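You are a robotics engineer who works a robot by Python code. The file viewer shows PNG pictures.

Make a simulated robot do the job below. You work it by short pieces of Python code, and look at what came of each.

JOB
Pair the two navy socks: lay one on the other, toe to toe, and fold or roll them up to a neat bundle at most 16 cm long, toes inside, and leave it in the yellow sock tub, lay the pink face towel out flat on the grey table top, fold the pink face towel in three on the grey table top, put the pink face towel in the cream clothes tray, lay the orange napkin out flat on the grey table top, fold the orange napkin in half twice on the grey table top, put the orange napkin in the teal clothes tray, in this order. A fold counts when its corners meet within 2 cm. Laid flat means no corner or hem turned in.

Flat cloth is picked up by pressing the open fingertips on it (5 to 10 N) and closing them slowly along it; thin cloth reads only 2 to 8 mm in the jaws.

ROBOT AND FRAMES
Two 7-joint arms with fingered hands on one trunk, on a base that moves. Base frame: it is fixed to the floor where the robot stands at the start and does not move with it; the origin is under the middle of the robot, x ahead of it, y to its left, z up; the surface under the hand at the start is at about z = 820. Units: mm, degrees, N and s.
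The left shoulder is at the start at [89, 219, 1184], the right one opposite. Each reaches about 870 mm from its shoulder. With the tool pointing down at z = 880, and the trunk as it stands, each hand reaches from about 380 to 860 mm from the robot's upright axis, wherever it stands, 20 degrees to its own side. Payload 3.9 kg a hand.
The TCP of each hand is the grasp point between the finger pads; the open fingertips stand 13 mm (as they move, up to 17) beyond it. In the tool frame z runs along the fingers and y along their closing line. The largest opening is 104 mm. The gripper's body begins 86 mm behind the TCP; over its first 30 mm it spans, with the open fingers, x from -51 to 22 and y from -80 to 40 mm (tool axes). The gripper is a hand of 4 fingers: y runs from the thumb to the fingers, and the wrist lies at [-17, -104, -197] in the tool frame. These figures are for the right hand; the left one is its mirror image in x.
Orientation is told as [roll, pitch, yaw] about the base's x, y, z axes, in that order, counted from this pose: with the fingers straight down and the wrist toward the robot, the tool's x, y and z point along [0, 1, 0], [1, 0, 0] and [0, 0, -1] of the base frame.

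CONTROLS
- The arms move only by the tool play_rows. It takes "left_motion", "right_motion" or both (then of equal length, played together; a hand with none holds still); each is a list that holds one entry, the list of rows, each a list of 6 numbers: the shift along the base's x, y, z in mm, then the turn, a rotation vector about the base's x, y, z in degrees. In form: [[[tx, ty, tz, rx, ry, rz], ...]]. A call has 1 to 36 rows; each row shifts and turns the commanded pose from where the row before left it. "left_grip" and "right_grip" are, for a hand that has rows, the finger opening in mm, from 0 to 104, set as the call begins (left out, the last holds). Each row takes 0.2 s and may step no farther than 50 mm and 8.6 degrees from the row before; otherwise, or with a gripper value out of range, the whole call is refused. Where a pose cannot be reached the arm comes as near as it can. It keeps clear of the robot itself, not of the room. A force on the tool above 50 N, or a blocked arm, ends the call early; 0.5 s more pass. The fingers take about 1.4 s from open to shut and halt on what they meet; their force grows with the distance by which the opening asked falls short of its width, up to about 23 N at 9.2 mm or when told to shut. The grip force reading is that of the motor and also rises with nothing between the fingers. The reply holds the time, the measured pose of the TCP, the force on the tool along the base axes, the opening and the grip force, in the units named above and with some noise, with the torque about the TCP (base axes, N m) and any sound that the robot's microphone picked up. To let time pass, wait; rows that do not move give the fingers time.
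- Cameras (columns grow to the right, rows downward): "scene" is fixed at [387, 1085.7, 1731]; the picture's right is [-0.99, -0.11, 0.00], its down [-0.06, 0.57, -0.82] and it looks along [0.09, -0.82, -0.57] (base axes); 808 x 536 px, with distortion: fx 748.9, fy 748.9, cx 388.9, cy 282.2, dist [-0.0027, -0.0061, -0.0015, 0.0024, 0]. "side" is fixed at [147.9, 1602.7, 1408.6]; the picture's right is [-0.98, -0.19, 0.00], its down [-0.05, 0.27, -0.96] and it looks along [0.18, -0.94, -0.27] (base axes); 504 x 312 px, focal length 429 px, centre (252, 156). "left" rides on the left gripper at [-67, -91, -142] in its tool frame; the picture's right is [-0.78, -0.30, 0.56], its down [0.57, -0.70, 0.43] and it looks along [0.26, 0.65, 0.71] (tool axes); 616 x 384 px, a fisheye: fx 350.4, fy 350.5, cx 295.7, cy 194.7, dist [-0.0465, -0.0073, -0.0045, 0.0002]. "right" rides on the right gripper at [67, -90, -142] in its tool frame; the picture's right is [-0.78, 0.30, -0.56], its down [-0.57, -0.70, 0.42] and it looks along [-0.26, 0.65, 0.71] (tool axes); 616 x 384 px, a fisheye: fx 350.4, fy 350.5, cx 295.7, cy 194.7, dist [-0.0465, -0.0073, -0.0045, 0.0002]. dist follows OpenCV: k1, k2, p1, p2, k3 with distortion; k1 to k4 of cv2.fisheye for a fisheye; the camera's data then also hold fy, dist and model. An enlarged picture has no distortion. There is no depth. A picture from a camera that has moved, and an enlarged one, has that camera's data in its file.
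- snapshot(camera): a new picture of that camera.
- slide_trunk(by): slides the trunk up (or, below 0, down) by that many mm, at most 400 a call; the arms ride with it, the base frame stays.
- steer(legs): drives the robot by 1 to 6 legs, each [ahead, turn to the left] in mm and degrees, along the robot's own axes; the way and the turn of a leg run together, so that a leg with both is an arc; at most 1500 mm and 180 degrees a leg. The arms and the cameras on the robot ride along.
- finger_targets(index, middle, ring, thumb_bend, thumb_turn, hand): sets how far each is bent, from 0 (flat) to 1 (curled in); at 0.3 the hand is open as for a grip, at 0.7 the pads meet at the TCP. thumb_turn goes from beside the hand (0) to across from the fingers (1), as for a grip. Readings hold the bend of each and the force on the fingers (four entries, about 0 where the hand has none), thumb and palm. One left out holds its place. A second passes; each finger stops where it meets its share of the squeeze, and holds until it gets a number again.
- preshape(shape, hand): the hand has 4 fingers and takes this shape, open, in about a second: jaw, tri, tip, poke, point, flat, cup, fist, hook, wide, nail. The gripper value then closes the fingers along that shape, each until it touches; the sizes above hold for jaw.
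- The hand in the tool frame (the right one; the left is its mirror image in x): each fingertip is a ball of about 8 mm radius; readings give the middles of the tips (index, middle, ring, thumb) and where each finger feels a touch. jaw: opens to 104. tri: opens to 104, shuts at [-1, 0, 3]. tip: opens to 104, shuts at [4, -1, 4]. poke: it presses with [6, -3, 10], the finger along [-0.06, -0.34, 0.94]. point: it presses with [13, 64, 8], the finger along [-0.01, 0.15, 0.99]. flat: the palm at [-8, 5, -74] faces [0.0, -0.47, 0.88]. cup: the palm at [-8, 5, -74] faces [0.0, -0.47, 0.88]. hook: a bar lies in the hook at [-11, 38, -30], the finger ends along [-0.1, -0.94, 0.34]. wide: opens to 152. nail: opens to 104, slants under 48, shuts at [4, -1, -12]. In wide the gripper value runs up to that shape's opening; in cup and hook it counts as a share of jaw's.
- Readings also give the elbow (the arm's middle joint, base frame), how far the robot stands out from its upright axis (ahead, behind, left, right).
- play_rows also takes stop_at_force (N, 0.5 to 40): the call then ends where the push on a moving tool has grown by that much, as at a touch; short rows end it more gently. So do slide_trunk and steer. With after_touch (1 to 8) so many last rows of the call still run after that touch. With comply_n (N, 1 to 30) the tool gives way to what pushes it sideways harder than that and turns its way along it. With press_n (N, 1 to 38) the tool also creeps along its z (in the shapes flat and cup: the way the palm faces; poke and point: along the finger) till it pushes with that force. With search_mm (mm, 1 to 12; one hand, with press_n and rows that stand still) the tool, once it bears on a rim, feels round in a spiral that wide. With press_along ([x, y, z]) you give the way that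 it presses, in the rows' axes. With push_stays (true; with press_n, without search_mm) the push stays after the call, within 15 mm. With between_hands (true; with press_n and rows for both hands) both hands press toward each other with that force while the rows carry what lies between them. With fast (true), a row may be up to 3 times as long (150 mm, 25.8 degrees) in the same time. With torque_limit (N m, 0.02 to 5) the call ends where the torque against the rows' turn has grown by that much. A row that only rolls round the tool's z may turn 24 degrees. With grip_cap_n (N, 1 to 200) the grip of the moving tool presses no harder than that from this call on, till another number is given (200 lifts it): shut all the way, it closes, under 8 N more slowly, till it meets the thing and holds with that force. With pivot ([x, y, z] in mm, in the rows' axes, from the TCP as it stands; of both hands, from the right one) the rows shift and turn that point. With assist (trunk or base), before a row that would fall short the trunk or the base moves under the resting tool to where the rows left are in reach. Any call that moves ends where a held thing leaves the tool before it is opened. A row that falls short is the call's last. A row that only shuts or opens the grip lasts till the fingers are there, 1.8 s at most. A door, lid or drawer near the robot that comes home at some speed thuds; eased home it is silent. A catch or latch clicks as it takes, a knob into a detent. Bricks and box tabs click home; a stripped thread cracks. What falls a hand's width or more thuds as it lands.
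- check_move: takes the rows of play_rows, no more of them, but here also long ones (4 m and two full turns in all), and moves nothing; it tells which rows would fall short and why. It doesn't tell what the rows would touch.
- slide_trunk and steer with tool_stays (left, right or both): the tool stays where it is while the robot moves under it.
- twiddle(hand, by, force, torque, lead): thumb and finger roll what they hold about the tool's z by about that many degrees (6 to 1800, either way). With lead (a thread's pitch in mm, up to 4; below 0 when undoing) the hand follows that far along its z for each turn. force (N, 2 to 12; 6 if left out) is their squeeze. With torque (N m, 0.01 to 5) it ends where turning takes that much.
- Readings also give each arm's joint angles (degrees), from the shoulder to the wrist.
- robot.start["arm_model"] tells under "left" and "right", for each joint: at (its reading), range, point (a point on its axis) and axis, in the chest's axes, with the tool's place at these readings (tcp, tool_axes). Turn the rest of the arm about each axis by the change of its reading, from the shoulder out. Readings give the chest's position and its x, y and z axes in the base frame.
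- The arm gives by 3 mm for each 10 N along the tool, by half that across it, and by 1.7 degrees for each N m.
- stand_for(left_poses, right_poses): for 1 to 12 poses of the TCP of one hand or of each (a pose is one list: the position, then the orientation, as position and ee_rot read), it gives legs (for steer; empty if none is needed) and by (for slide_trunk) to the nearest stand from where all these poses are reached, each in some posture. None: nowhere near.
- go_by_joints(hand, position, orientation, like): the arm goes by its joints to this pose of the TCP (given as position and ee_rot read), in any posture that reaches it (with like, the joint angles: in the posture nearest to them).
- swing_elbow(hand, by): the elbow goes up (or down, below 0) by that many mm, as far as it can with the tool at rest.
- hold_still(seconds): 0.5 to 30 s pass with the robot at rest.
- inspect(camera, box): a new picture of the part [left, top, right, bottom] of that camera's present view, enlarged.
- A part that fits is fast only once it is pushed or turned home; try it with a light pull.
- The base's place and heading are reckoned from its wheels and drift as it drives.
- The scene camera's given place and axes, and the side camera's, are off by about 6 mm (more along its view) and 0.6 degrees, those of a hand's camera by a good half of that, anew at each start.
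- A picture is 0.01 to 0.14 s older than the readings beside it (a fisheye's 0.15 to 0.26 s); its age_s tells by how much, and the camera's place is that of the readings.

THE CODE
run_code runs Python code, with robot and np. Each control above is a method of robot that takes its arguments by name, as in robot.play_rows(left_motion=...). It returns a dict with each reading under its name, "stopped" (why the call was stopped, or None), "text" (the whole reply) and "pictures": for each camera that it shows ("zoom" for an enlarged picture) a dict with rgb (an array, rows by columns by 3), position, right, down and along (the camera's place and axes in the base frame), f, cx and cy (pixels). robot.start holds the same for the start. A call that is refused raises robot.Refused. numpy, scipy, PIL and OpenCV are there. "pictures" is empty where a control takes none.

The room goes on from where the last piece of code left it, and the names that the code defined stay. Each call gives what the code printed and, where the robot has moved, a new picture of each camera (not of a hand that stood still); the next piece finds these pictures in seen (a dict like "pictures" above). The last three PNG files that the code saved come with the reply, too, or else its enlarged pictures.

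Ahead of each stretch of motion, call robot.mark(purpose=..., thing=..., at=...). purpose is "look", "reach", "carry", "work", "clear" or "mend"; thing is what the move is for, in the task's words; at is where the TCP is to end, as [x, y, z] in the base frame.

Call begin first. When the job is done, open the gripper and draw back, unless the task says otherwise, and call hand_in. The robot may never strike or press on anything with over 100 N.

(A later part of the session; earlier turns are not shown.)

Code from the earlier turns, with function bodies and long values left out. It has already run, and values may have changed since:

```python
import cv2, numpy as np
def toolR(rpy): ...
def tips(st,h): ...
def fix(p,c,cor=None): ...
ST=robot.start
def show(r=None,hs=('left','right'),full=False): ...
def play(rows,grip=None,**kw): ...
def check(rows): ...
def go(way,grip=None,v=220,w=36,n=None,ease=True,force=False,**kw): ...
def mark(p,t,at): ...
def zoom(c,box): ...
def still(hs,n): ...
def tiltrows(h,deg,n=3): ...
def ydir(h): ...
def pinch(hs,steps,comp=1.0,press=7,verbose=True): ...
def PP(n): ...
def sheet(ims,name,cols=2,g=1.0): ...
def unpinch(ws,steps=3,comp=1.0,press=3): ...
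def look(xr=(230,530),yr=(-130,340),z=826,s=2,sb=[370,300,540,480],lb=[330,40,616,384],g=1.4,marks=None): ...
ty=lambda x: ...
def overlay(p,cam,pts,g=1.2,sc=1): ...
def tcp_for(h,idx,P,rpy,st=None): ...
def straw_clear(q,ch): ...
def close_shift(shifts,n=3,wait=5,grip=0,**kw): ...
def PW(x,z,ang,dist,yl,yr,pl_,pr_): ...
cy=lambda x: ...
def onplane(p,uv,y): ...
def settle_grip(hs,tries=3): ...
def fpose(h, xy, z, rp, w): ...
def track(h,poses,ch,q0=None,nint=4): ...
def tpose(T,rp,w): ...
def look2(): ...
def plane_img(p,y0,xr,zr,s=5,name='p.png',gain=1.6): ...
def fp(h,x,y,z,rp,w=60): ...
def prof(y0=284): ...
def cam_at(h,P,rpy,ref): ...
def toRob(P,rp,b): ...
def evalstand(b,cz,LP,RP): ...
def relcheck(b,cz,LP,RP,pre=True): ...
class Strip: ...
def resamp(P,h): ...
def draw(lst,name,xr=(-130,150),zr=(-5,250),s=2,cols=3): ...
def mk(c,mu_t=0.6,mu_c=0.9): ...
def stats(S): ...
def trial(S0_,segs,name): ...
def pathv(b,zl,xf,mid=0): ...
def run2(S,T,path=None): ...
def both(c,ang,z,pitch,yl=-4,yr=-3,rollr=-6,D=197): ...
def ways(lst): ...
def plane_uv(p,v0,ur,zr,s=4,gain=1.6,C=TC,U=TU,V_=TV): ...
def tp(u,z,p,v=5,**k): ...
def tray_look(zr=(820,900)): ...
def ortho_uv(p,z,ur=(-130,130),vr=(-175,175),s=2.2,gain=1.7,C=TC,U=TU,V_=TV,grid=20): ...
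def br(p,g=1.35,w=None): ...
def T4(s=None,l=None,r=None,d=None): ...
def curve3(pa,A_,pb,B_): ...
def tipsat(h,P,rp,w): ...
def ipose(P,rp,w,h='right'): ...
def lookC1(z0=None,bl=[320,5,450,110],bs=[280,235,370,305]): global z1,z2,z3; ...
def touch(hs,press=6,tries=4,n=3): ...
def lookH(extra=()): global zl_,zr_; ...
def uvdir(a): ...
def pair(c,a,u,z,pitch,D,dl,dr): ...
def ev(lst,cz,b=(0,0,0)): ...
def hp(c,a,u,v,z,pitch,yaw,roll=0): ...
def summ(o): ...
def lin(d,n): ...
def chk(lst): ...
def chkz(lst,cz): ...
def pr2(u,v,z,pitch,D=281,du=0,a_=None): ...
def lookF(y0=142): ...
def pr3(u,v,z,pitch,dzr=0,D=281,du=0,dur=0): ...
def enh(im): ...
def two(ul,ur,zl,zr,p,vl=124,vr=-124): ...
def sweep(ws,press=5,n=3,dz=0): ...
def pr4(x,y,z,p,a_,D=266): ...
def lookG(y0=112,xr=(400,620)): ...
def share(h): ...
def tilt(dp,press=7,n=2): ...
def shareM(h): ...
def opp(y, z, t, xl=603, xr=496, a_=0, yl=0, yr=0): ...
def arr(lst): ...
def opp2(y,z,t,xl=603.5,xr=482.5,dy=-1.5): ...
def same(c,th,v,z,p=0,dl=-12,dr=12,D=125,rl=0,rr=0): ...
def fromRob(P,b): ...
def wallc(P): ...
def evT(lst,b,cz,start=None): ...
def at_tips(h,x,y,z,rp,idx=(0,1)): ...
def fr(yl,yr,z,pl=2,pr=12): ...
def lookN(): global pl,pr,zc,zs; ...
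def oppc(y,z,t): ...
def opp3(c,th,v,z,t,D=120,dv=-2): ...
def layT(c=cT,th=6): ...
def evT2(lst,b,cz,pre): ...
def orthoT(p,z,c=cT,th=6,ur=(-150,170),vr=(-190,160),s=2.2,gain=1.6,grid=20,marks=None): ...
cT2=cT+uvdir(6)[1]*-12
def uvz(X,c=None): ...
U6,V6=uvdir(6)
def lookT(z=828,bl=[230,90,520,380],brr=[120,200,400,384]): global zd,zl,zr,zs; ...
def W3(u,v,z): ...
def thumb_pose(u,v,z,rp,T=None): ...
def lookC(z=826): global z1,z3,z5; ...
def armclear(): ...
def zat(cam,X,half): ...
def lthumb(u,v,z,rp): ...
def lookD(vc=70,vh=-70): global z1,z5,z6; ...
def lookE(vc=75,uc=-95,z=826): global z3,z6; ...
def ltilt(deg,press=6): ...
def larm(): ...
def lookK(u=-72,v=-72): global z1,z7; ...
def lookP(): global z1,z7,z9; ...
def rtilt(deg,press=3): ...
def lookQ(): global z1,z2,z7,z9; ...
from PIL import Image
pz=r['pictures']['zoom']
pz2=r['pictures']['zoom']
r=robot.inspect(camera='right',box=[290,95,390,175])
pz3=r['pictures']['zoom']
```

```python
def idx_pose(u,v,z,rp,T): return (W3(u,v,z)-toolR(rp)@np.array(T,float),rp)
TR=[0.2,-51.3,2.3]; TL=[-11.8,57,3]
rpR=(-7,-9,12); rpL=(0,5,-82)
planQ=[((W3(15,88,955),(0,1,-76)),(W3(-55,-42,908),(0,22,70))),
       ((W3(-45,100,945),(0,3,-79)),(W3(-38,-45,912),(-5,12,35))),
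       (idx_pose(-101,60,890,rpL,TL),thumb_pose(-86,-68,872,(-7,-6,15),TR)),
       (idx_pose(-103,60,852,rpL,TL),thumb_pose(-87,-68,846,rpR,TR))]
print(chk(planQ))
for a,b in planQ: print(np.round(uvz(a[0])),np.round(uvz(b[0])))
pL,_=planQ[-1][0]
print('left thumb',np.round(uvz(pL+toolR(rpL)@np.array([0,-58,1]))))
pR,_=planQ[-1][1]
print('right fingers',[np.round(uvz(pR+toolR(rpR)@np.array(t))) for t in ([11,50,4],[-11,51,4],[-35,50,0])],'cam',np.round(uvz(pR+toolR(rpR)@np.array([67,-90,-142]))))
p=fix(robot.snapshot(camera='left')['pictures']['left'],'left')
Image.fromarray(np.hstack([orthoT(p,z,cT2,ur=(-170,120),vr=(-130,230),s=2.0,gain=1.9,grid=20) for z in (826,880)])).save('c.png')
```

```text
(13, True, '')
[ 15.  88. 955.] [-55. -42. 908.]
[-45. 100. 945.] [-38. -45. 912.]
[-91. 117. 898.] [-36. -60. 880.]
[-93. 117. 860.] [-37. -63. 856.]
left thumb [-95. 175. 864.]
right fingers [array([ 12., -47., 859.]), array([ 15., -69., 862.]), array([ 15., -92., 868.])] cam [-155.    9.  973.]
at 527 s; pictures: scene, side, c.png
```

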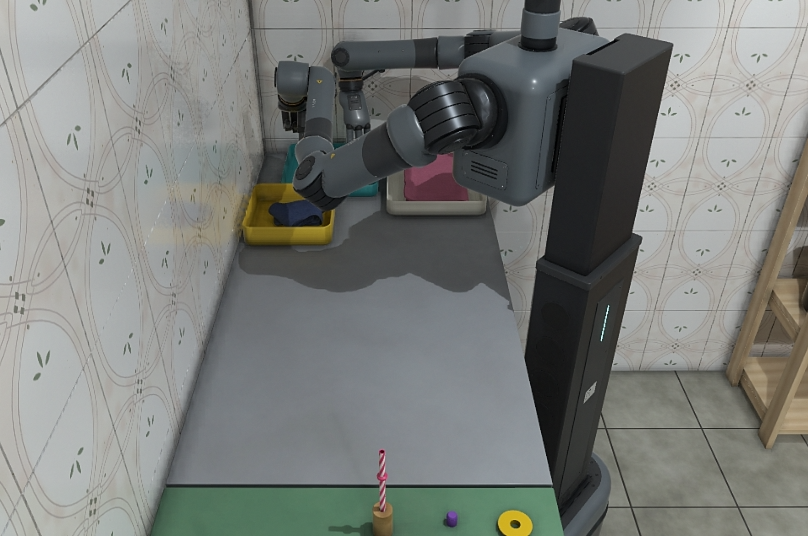

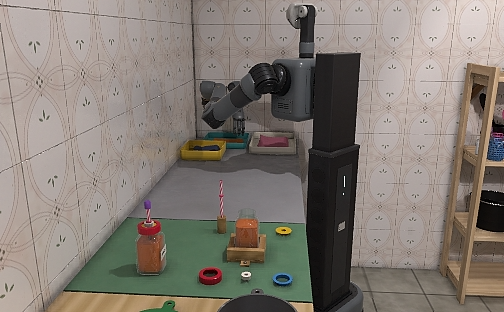

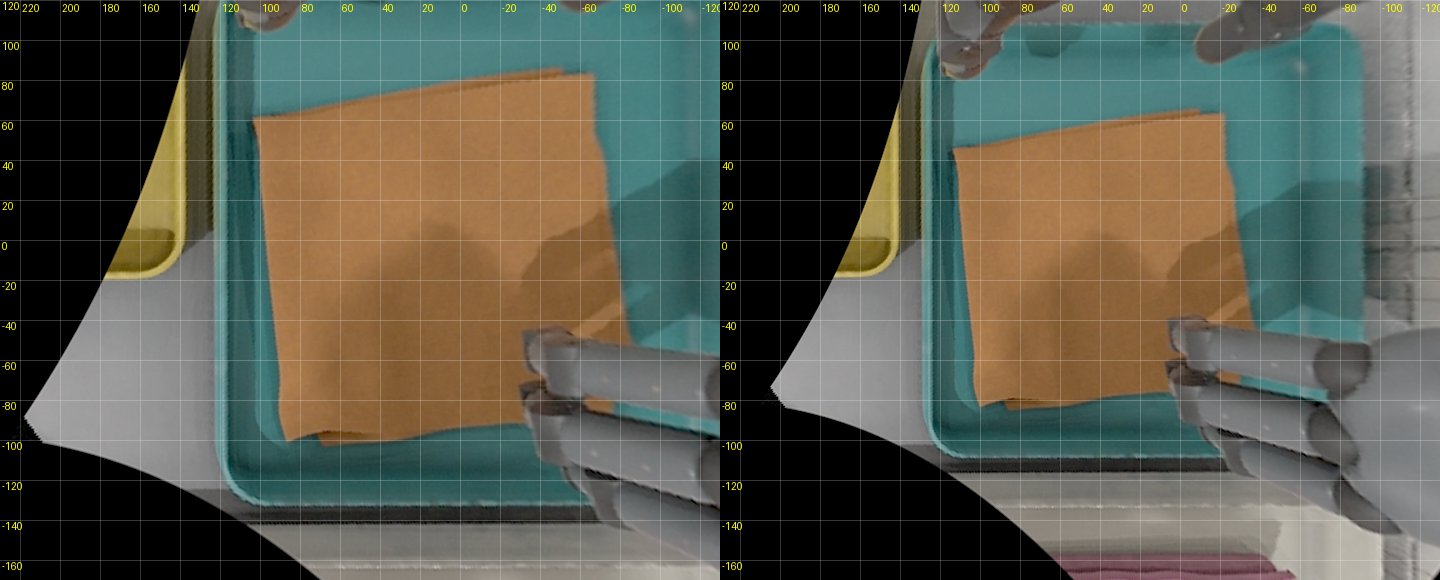

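```python
mark('mend','orange napkin',planQ[-1][0][0])
r=go(ways(planQ),grip={'left':100,'right':85},v=160,w=34)
show(full=True);armclear()
print('tips L',np.round([uvz(t) for t in tips(ST,'left')],1))
print('tips R',np.round([uvz(t) for t in tips(ST,'right')],1))
zl=zat('left',W3(-100,60,830),70);zr=zat('right',W3(-85,-72,828),70)
Image.fromarray(np.hstack([br(zl,2.2,750),br(zr,2.0,750)])).save('a.png')
Image.fromarray(np.hstack([orthoT(zl,826,cT2,ur=(-125,-65),vr=(25,100),s=9,gain=1.9,grid=10),orthoT(zr,827,cT2,ur=(-115,-55),vr=(-105,-35),s=9,gain=1.9,grid=10)])).save('c.png')
```

```text
t 531.4 stopped: None
  left [606.2, -547.9, 858.5] [0.0, 4.5, -82.1] F [0.2, 0.7, 0.4] w 92.1 gf 0.0 ff [0.0, 0.0, 0.1, 0.0, 0.0, 0.1]
     q [33.4, 21.0, -53.0, 100.4, 30.1, -69.2, 18.2] elbow [588.4, -109.2, 1012.0] tips [[-12.0, 55.3, 4.1], [11.0, -3.8, -45.7], [30.2, -7.4, -53.5], [0.4, -57.4, 2.0]]
  right [681.1, -720.7, 856.5] [-6.6, -9.1, 11.9] F [-0.2, 0.3, -0.1] w 84.9 gf 0.0 ff [0.0, 0.0, 0.0, 0.0, 0.0, 0.1]
     q [38.2, 44.4, -47.0, 84.3, 61.0, -38.2, -13.0] elbow [209.3, -670.9, 1086.3] tips [[10.7, 49.7, 4.4], [-11.4, 49.6, 4.6], [-34.3, 49.8, -0.3], [0.1, -50.7, 3.2]]
wall clearance elbow, wrist 152.0 73.0
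tips L [[-103.6   61.3  850.1]
 [ -82.4  117.   904.4]
 [ -63.3  120.6  912.4]
 [ -94.9  173.8  861. ]]
tips R [[ 11.7 -48.  858.8]
 [ 13.5 -70.  861.1]
 [ 14.8 -92.1 868.6]
 [-86.2 -68.6 845.3]]
at 532 s; pictures: scene, right, left, side, a.png, c.png
```

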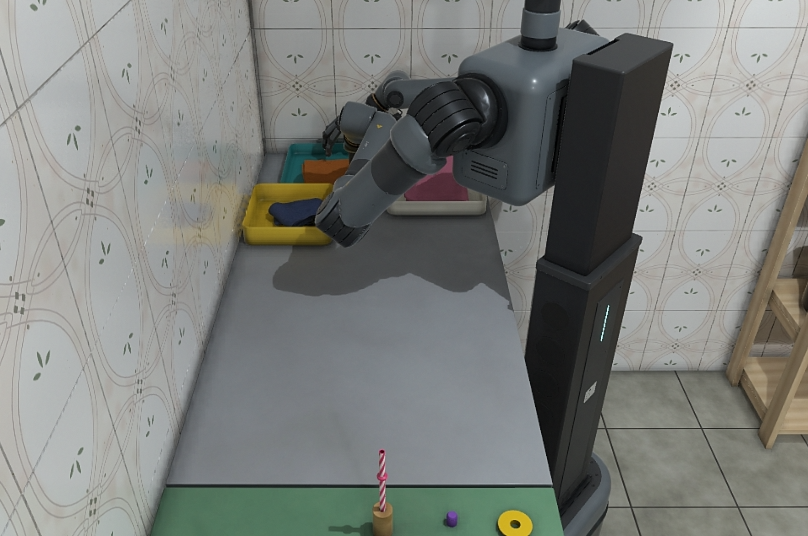

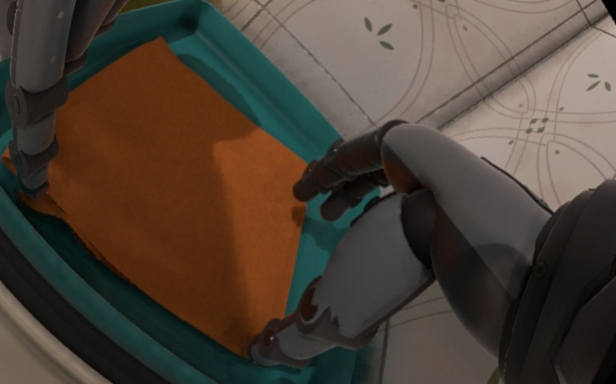

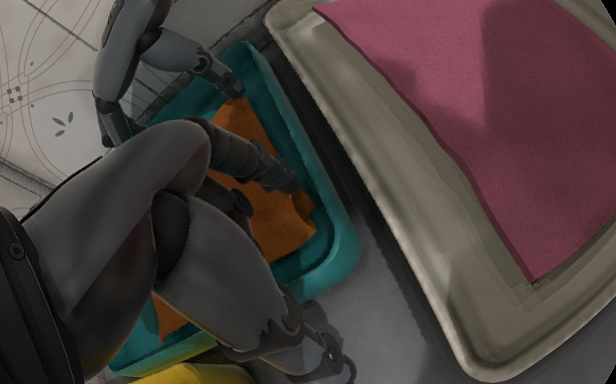

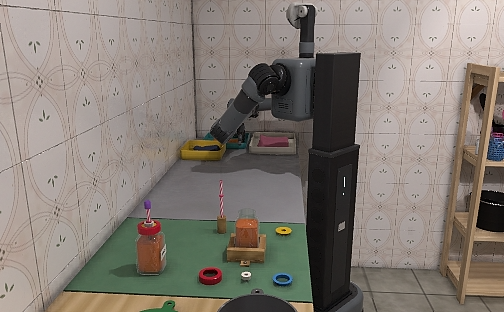

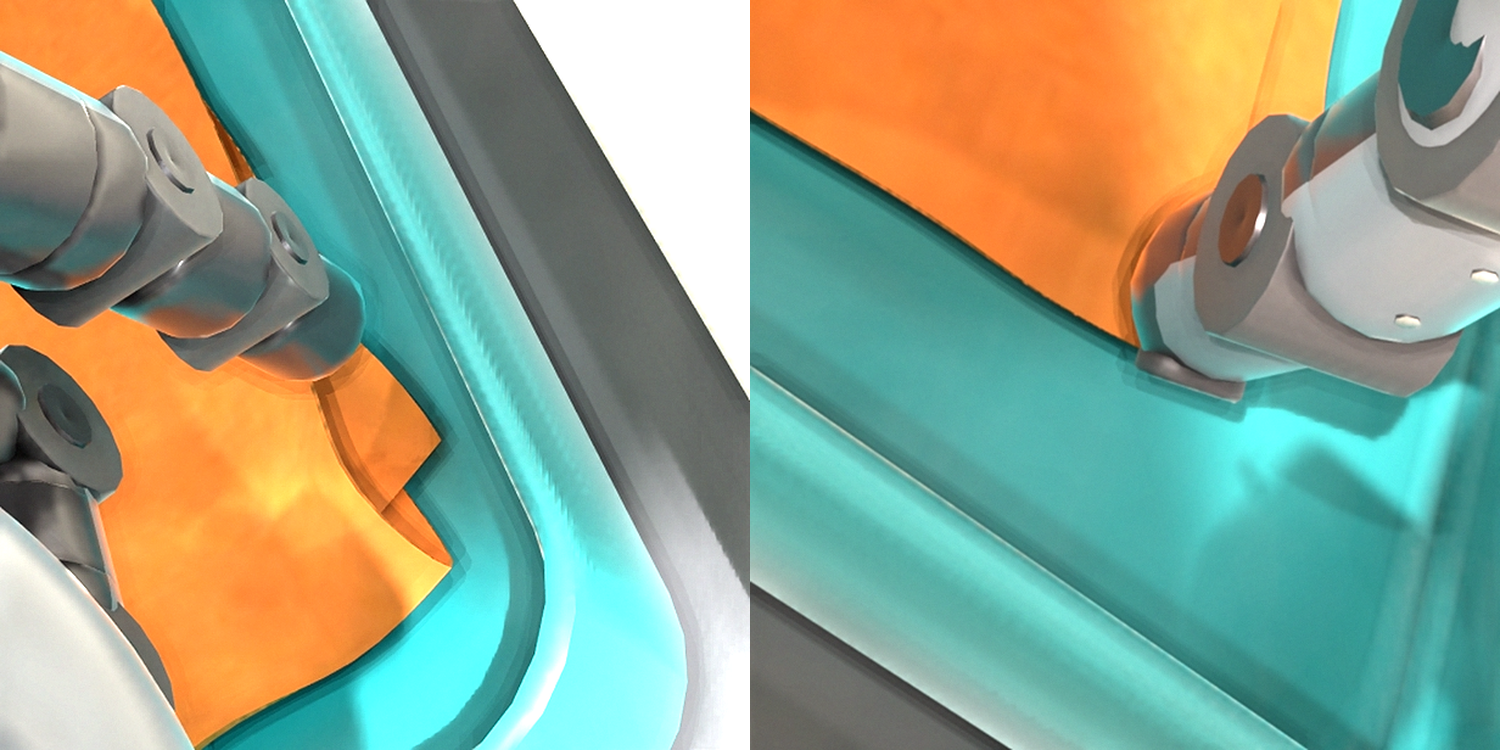

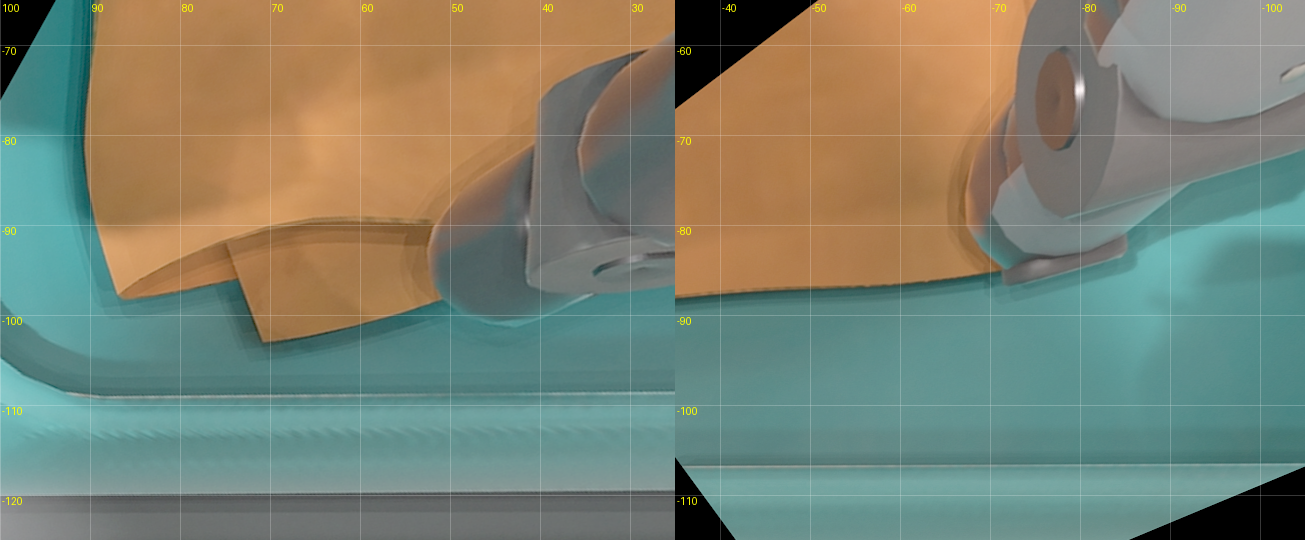

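```python
U3=np.r_[U6[:2],0];V3=np.r_[V6[:2],0]
mark('mend','orange napkin',np.array(ST['left_position'])+[0,0,-16])
r=play({'left':lin(1.5*U3-2*V3+[0,0,-10],3),'right':lin(1.5*U3+1*V3+[0,0,-6],3)})
show()
r=play(still(('right',),2),press_n=1.5,press_along=[0,0,-1]);show()
r=play(still(('left',),2),press_n=4,press_along=[0,0,-1]);show()
print('tips L',np.round(uvz(tips(ST,'left')[0]),1),'R',np.round(uvz(tips(ST,'right')[3]),1))
def lookQ2():
    global zl,zr,zr2,zl2
    zl=zat('left',W3(-100,60,830),70);zr=zat('right',W3(-70,-72,828),70);zr2=zat('right',W3(-98,50,828),55);zl2=zat('left',W3(-85,-70,828),40)
    Image.fromarray(np.hstack([br(zl,2.0,520),br(zr2,2.0,520),br(zr,1.8,520)])).save('a.png')
    Image.fromarray(np.hstack([orthoT(zl,826,cT2,ur=(-125,-65),vr=(25,100),s=9,gain=1.9,grid=10),orthoT(zr,827,cT2,ur=(-100,-40),vr=(-105,-35),s=9,gain=1.9,grid=10)])).save('c.png')
lookQ2()
```

```text
t 532.7 stopped: None
  left [606.9, -548.6, 848.6] [0.0, 4.5, -82.1] F [0.5, 0.7, -0.6] w 92.1 gf 0.1 ff [0.0, 0.1, 0.1, 0.0, 0.1, 0.1]
  right [683.0, -717.3, 849.0] [-6.7, -9.2, 12.0] F [0.4, -0.1, 0.0] w 84.9 gf 0.2 ff [0.0, 0.0, 0.0, 0.0, 0.0, 0.0]
t 533.4 stopped: None
  left [607.0, -548.4, 848.5] [0.0, 4.5, -82.1] F [0.5, 0.5, -1.4] w 92.1 gf 0.0 ff [0.0, 0.1, 0.0, 0.1, 0.1, 0.1]
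  right [684.1, -718.6, 847.7] [-6.7, -9.2, 12.0] F [0.5, -0.1, -0.2] w 84.9 gf 0.1 ff [0.1, 0.1, 0.0, 0.1, 0.0, 0.0]
t 534.2 stopped: None
  left [606.7, -548.3, 845.0] [0.0, 4.5, -82.1] F [0.3, 0.7, 0.8] w 92.1 gf 0.1 ff [0.1, 0.0, 0.0, 0.0, 0.0, 0.0]
  right [684.0, -718.5, 847.6] [-6.6, -9.0, 12.0] F [-0.1, 0.8, -0.9] w 84.9 gf 0.0 ff [0.0, 0.0, 0.0, 0.1, 0.1, 0.0]
tips L [-103.1   60.8  836.6] R [-83.1 -66.8 836.5]
at 535 s; pictures: scene, right, left, side, a.png, c.png
```

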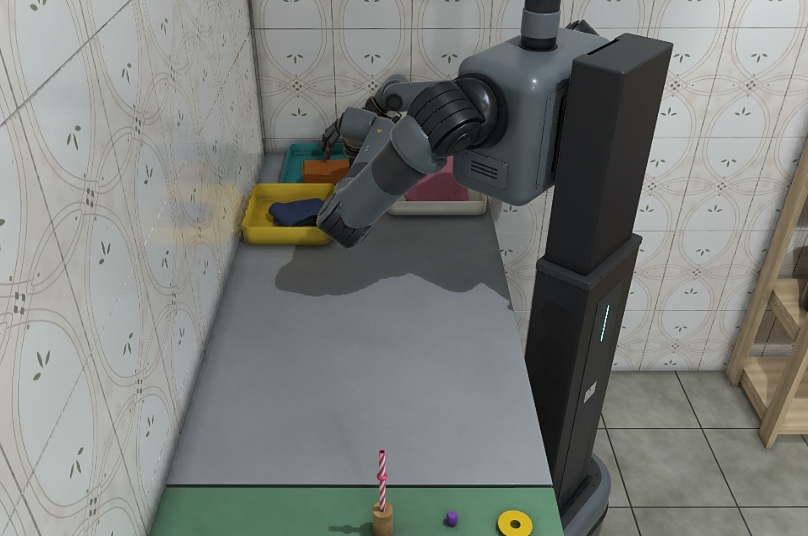

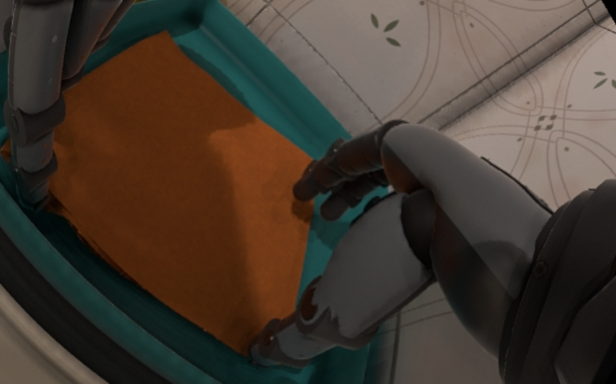

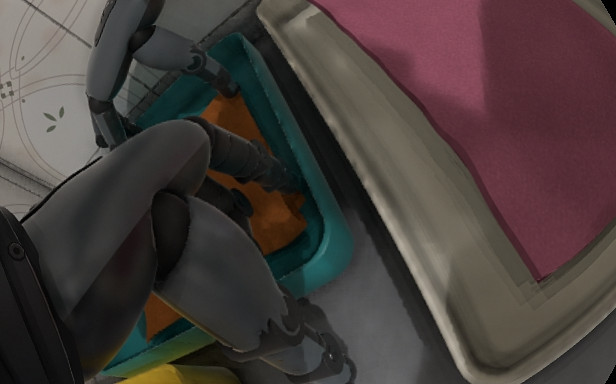

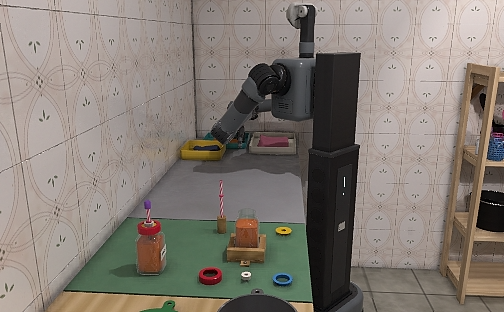

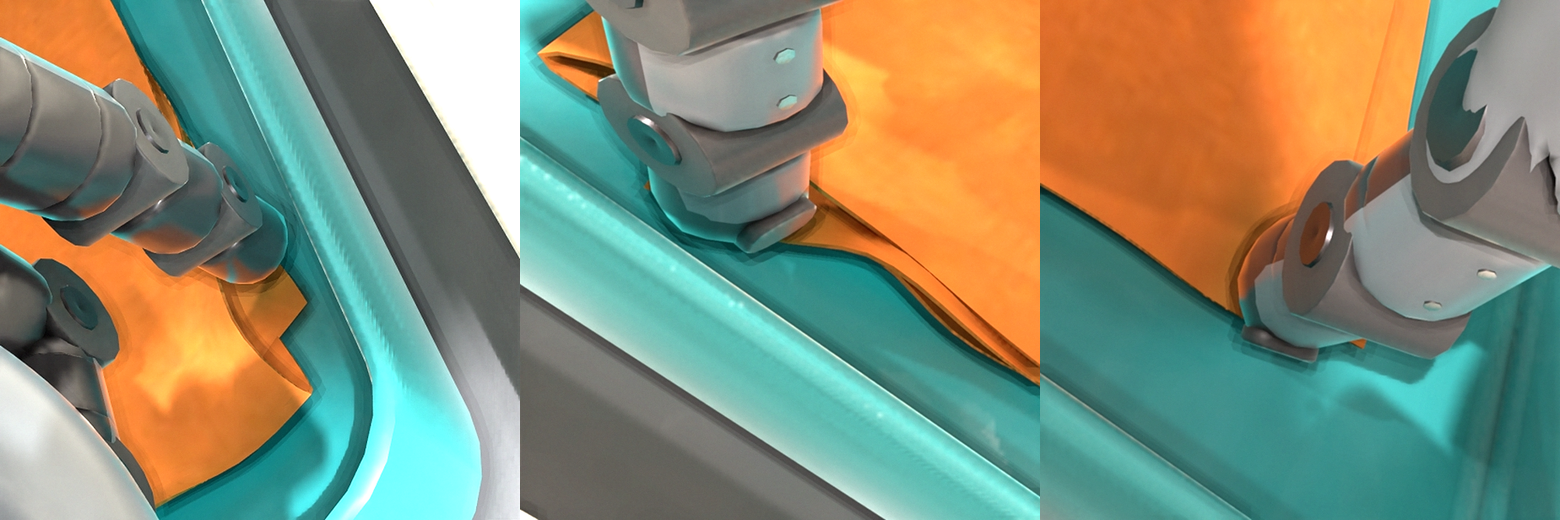

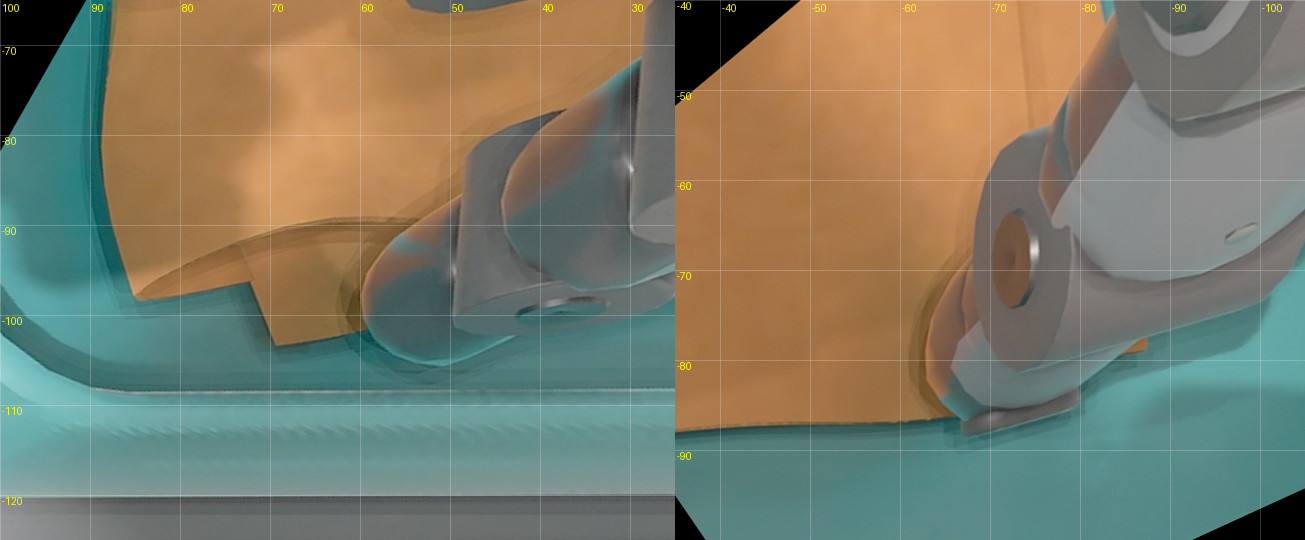

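```python
r=play({'right':lin(-1*U3,3)},press_n=2,press_along=[0,0,-1]);show()
r=play({'left':np.vstack([lin(2*U3+[0,0,-1],1),np.zeros((4,6))])},press_n=4,press_along=[0,0,-1]);show()
print('tips L',np.round(uvz(tips(ST,'left')[0]),1),'R',np.round(uvz(tips(ST,'right')[3]),1))
lookQ2()
```

```text
t 537.8 stopped: None
  left [606.9, -548.3, 845.2] [0.0, 4.5, -82.1] F [0.5, -0.3, -1.1] w 92.1 gf 0.1 ff [0.1, 0.1, 0.1, 0.0, 0.0, 0.0]
  right [682.2, -718.5, 845.0] [-6.7, -9.2, 12.0] F [0.1, 0.4, 0.6] w 84.9 gf 0.1 ff [0.0, 0.0, 0.1, 0.0, 0.0, 0.0]
t 539.3 stopped: None
  left [609.8, -549.3, 839.2] [0.0, 4.4, -82.1] F [0.0, 0.6, 4.1] w 92.1 gf 0.1 ff [0.1, 0.0, 0.1, 0.0, 0.1, 0.0]
  right [682.2, -718.3, 844.9] [-6.7, -9.2, 12.0] F [-0.5, 0.6, -0.1] w 84.9 gf 0.0 ff [0.0, 0.0, 0.0, 0.0, 0.1, 0.0]
tips L [-100.8   57.7  832.2] R [-84.9 -66.4 833.6]
at 540 s; pictures: scene, left, side, a.png, c.png
```

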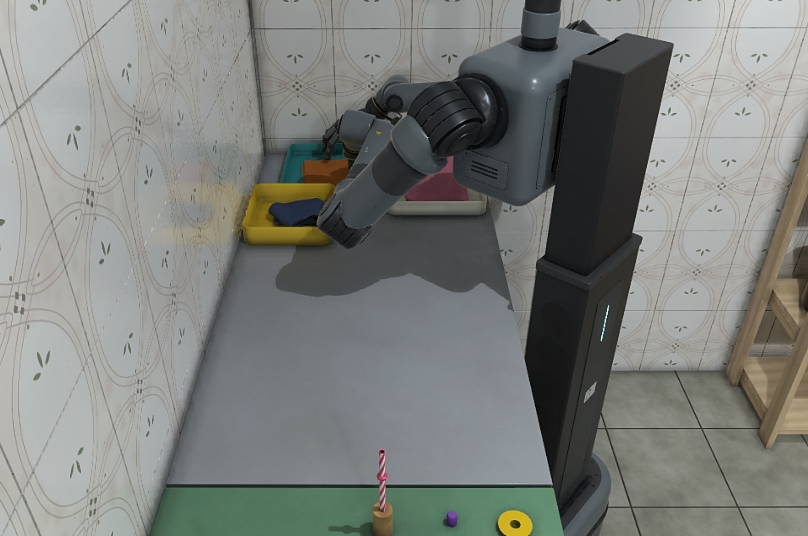

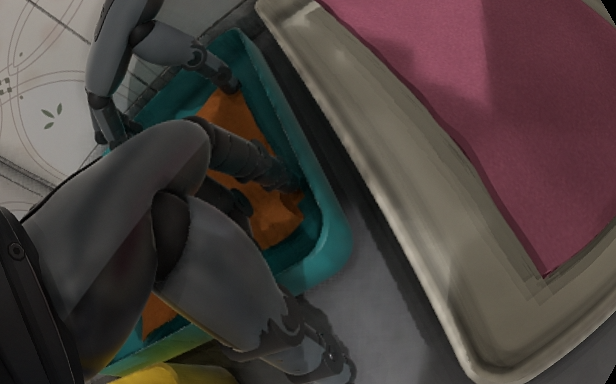

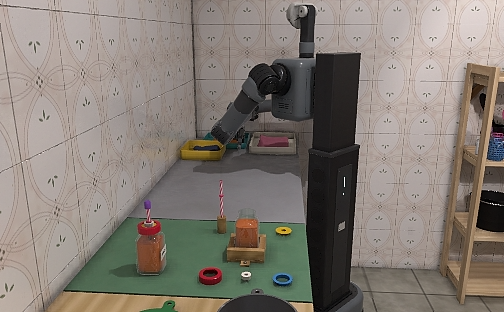

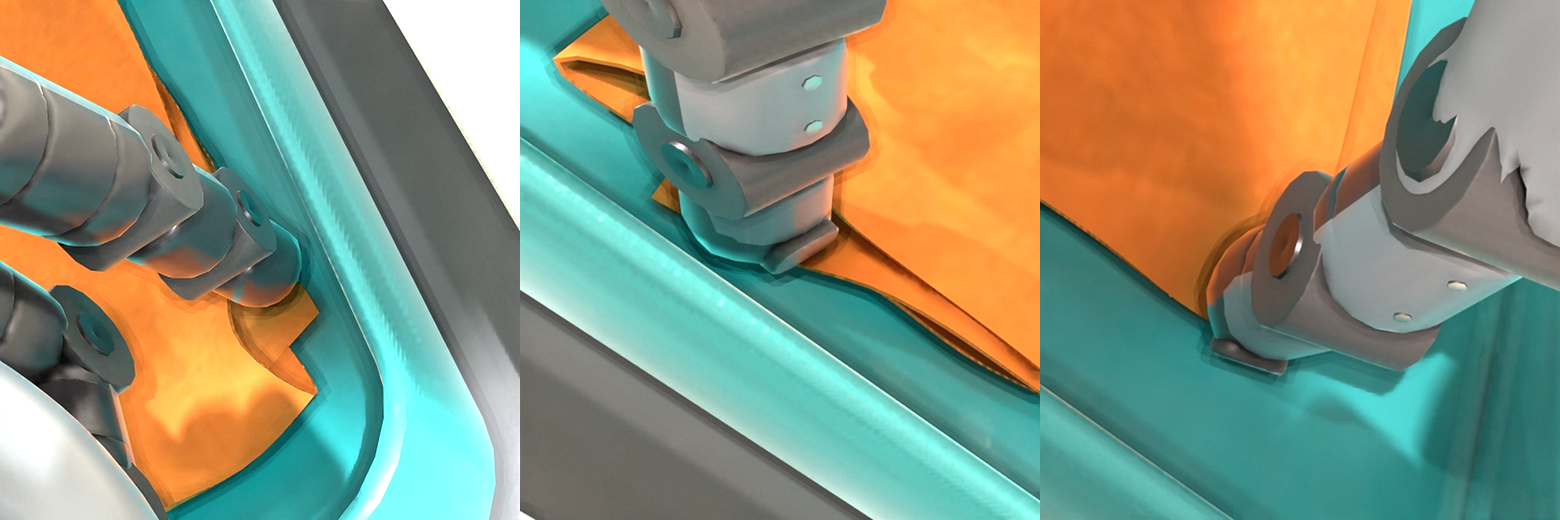

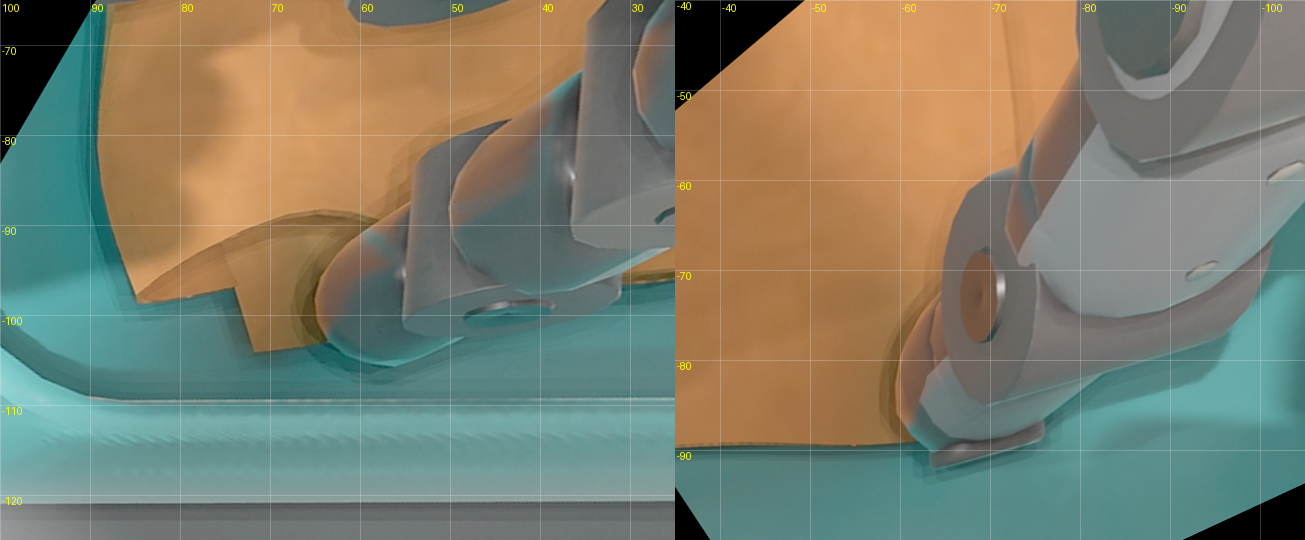

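```python
r=play(still(('right',),4),press_n=2,press_along=[0,0,-1]);show()
mark('mend','orange napkin',np.array(ST['left_position'])+10*V3)
r=play({'left':np.vstack([lin(10*V3+1*U3,5),np.zeros((2,6))])},press_n=4,press_along=[0,0,-1]);show()
print('tips L',np.round(uvz(tips(ST,'left')[0]),1),'R',np.round(uvz(tips(ST,'right')[3]),1))
lookQ2()
```

```text
t 543.0 stopped: None
  left [611.1, -551.1, 841.0] [-0.1, 4.1, -82.1] F [0.6, -1.2, 4.8] w 90.0 gf 0.1 ff [0.0, 0.1, 0.0, 0.1, 0.0, 0.0]
  right [682.2, -718.5, 844.2] [-6.7, -9.1, 12.0] F [-0.5, 1.0, 0.8] w 84.9 gf 0.0 ff [0.0, 0.1, 0.1, 0.0, 0.1, 0.0]
t 544.8 stopped: None
  left [608.7, -538.9, 841.9] [0.0, 4.3, -82.1] F [-0.3, -0.7, 5.9] w 91.6 gf 0.0 ff [0.1, 0.1, 0.0, 0.0, 0.1, 0.0]
  right [682.2, -718.6, 844.0] [-6.7, -9.1, 12.0] F [0.0, -0.2, 2.3] w 84.1 gf 0.0 ff [0.1, 0.0, 0.0, 0.0, 1.0, 0.1]
tips L [-99.4  78.6 832.6] R [-84.9 -66.7 832.8]
at 545 s; pictures: scene, left, side, a.png, c.png
```

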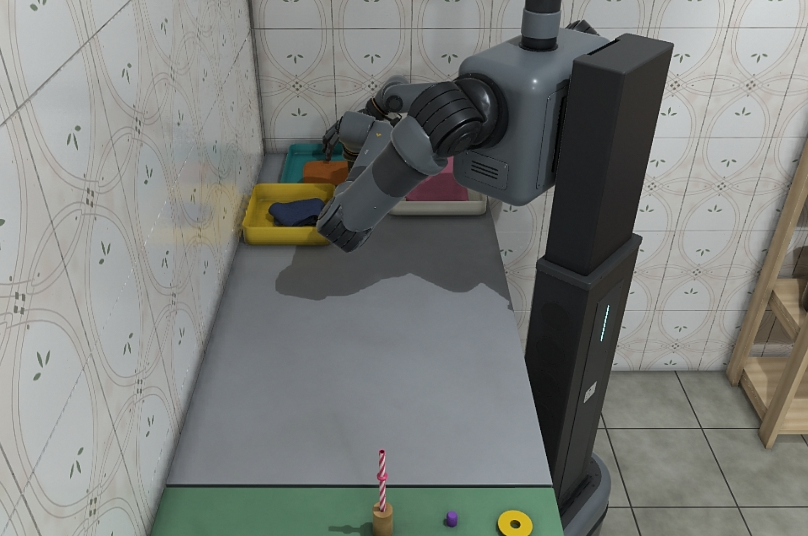

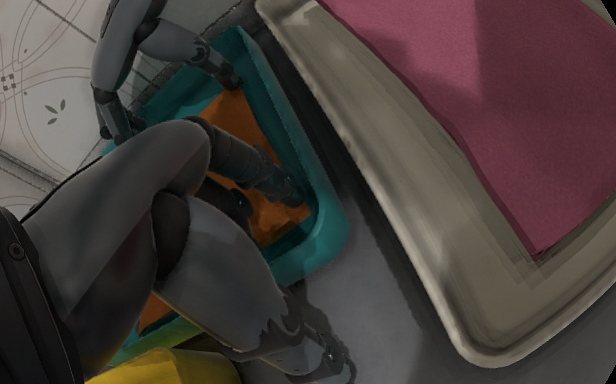

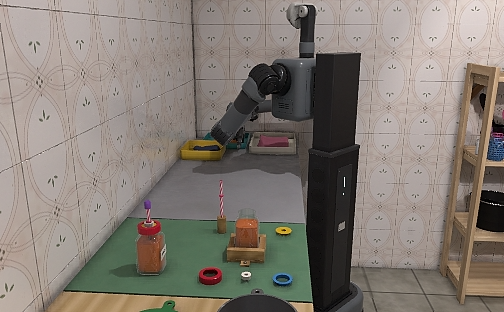

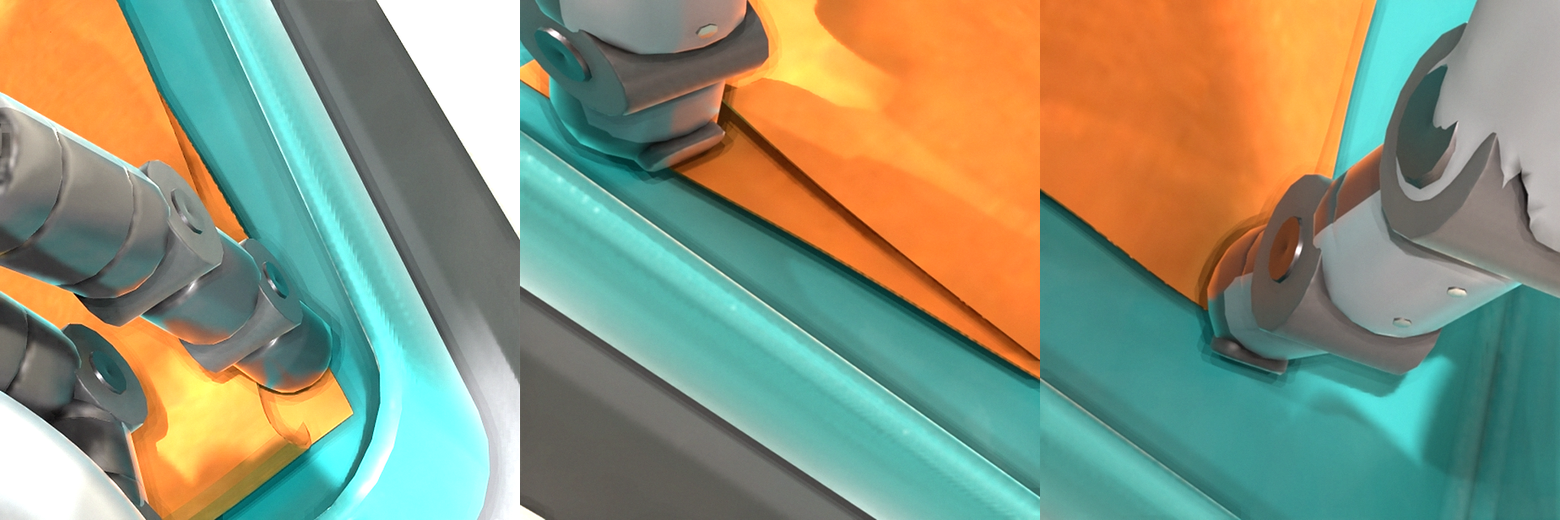

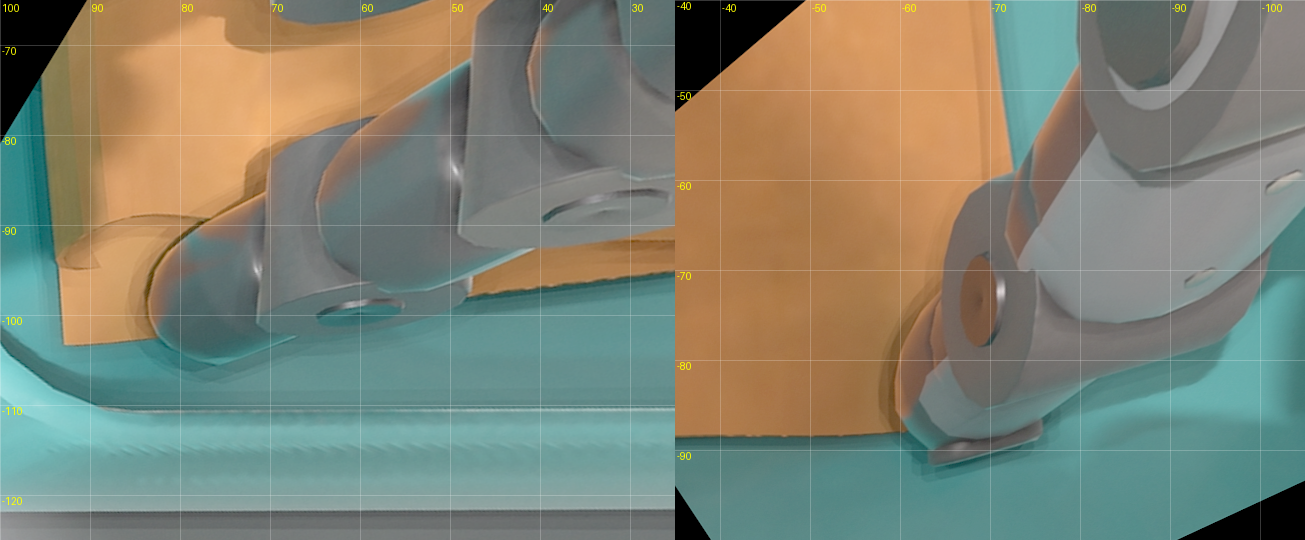

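```python
show(full=True);print(ST['left_bend']);print(ST['text'][:1200])
print(np.round(uvz(ST['left_position']),1))
```

```text
t 544.8 stopped: None
  left [608.7, -538.9, 841.9] [0.0, 4.3, -82.1] F [-0.3, -0.7, 5.9] w 91.6 gf 0.0 ff [0.1, 0.1, 0.0, 0.0, 0.1, 0.0]
     q [31.5, 21.9, -53.5, 99.7, 29.2, -66.5, 17.4] elbow [582.8, -104.3, 1011.7] tips [[-11.0, 46.8, 5.8], [11.0, -3.8, -45.7], [30.2, -7.4, -53.5], [0.4, -57.4, 2.0]]
  right [682.2, -718.6, 844.0] [-6.7, -9.1, 12.0] F [0.0, -0.2, 2.3] w 84.1 gf 0.0 ff [0.1, 0.0, 0.0, 0.0, 1.0, 0.1]
     q [38.0, 43.2, -47.6, 82.7, 60.6, -37.2, -13.6] elbow [209.3, -664.6, 1080.3] tips [[10.7, 49.7, 4.4], [-11.4, 49.6, 4.6], [-34.3, 49.8, -0.3], [0.1, -50.7, 3.2]]
[0.38, 0.93, 0.95, 0.35, 0.98]
clock: 544.8
left_position: [608.7, -538.9, 841.9]
left_ee_rot: [0.0, 4.3, -82.1]
left_contact_force: [-0.3, -0.7, 5.9]
left_mean force: [0.0, -0.41, 4.33]
left_torque: [-0.29, 0.05, 0.05]
left_width: 91.6
left_gripper_force: 0.0
left_shape: tip
left_bend: [0.38, 0.93, 0.95, 0.35, 0.98]
left_finger forces: [0.1, 0.1, 0.0, 0.0, 0.1, 0.0]
left_fingertips: [[-11.0, 46.8, 5.8], [11.0, -3.8, -45.7], [30.2, -7.4, -53.5], [0.4, -57.4, 2.0]]
left_joint angles: [31.5, 21.9, -53.5, 99.7, 29.2, -66.5, 17.4]
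left_elbow: [582.8, -104.3, 1011.7]
right_position: [682.2, -718.6, 844.0]
right_ee_rot: [-6.7, -9.1, 12.0]
right_contact_force: [0.0, -0.2, 2.3]
right_mean force: [-0.7, 0.31, 1.85]
right_torque: [-0.01, 0.06, -0.02]
right_width: 84.1
right_gripper_force: 0.0
right_shape: jaw
right_bend: [0.38, 0.37, 0.37, 0.38, 0.98]
right_finger forces: [0.1, 0.0, 0.0, 0.0, 1.0, 0.1]
right_fingertips: [[10.7, 49.7, 4.4], [-11.4, 49.6, 4.6], [-34.3, 49.8, -0.3], [0.1, -50.7, 3.2]]
right_touch: [-, -, -, [4.8, -58.5, 11.0]]
right_joint angles: [38.0, 43.2, -47.6, 82.7, 60.6, -37.2, -13.6]
right_elbow: [209.3, -664.6, 1080.3]
left joints allow a turn about the tool's z of: [110.0, -80.0]
trunk travel left 
[-90.  125.1 841.9]
at 545 s; pictures: none, as the robot has not moved
```

```python
mark('clear','orange napkin',np.array(ST['left_position'])+[0,8,75])
Z=np.array([0,0,1.])
def rows_(ds): return np.array([np.r_[d,0,0,0] for d in ds])
L=rows_([4*V3+3*Z,3*V3+7*Z,12*Z+1*V3,16*Z,16*Z,12*Z,7*Z,2*Z])
Rr=rows_([0*Z,0*Z,2*Z,6*Z,14*Z,16*Z,12*Z,5*Z])
r=play({'left':L,'right':Rr});show(full=True)
zl=zat('left',W3(-95,75,830),60);zr=zat('right',W3(-80,-76,828),60);zr2=zat('right',W3(-20,10,828),150);zl2=zat('left',W3(-82,-75,828),35)
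Image.fromarray(np.hstack([br(zl,2.0,520),br(zl2,2.0,520),br(zr,1.8,520)])).save('a.png')
Image.fromarray(np.hstack([orthoT(zl,827,cT2,ur=(-125,-60),vr=(40,110),s=8,gain=1.9,grid=10),orthoT(zl2,827,cT2,ur=(-110,-45),vr=(-105,-45),s=8,gain=1.9,grid=10),orthoT(zr,827,cT2,ur=(-110,-45),vr=(-105,-45),s=8,gain=1.9,grid=10)])).save('c.png')
```

```text
t 547.2 stopped: None
  left [608.4, -530.3, 913.9] [-0.1, 4.8, -82.1] F [0.8, 0.6, 0.5] w 91.6 gf 0.2 ff [0.0, 0.0, 0.0, 0.0, 0.0, 0.0]
     q [34.6, 23.9, -49.0, 108.9, 33.5, -77.2, 19.1] elbow [599.6, -101.6, 1025.2] tips [[-11.7, 55.7, 2.5], [11.0, -3.8, -45.7], [30.2, -7.4, -53.5], [0.4, -57.4, 2.0]]
  right [682.0, -719.3, 898.4] [-6.7, -9.2, 12.0] F [0.1, -0.1, 0.1] w 84.5 gf 0.0 ff [0.0, 0.0, 0.1, 0.0, 0.0, 0.0]
     q [39.5, 47.1, -44.9, 89.3, 61.2, -42.5, -10.0] elbow [203.9, -677.8, 1099.1] tips [[10.7, 49.7, 4.4], [-11.4, 49.6, 4.6], [-34.3, 49.8, -0.3], [0.1, -50.7, 3.2]]
at 548 s; pictures: scene, right, left, side, a.png, c.png
```

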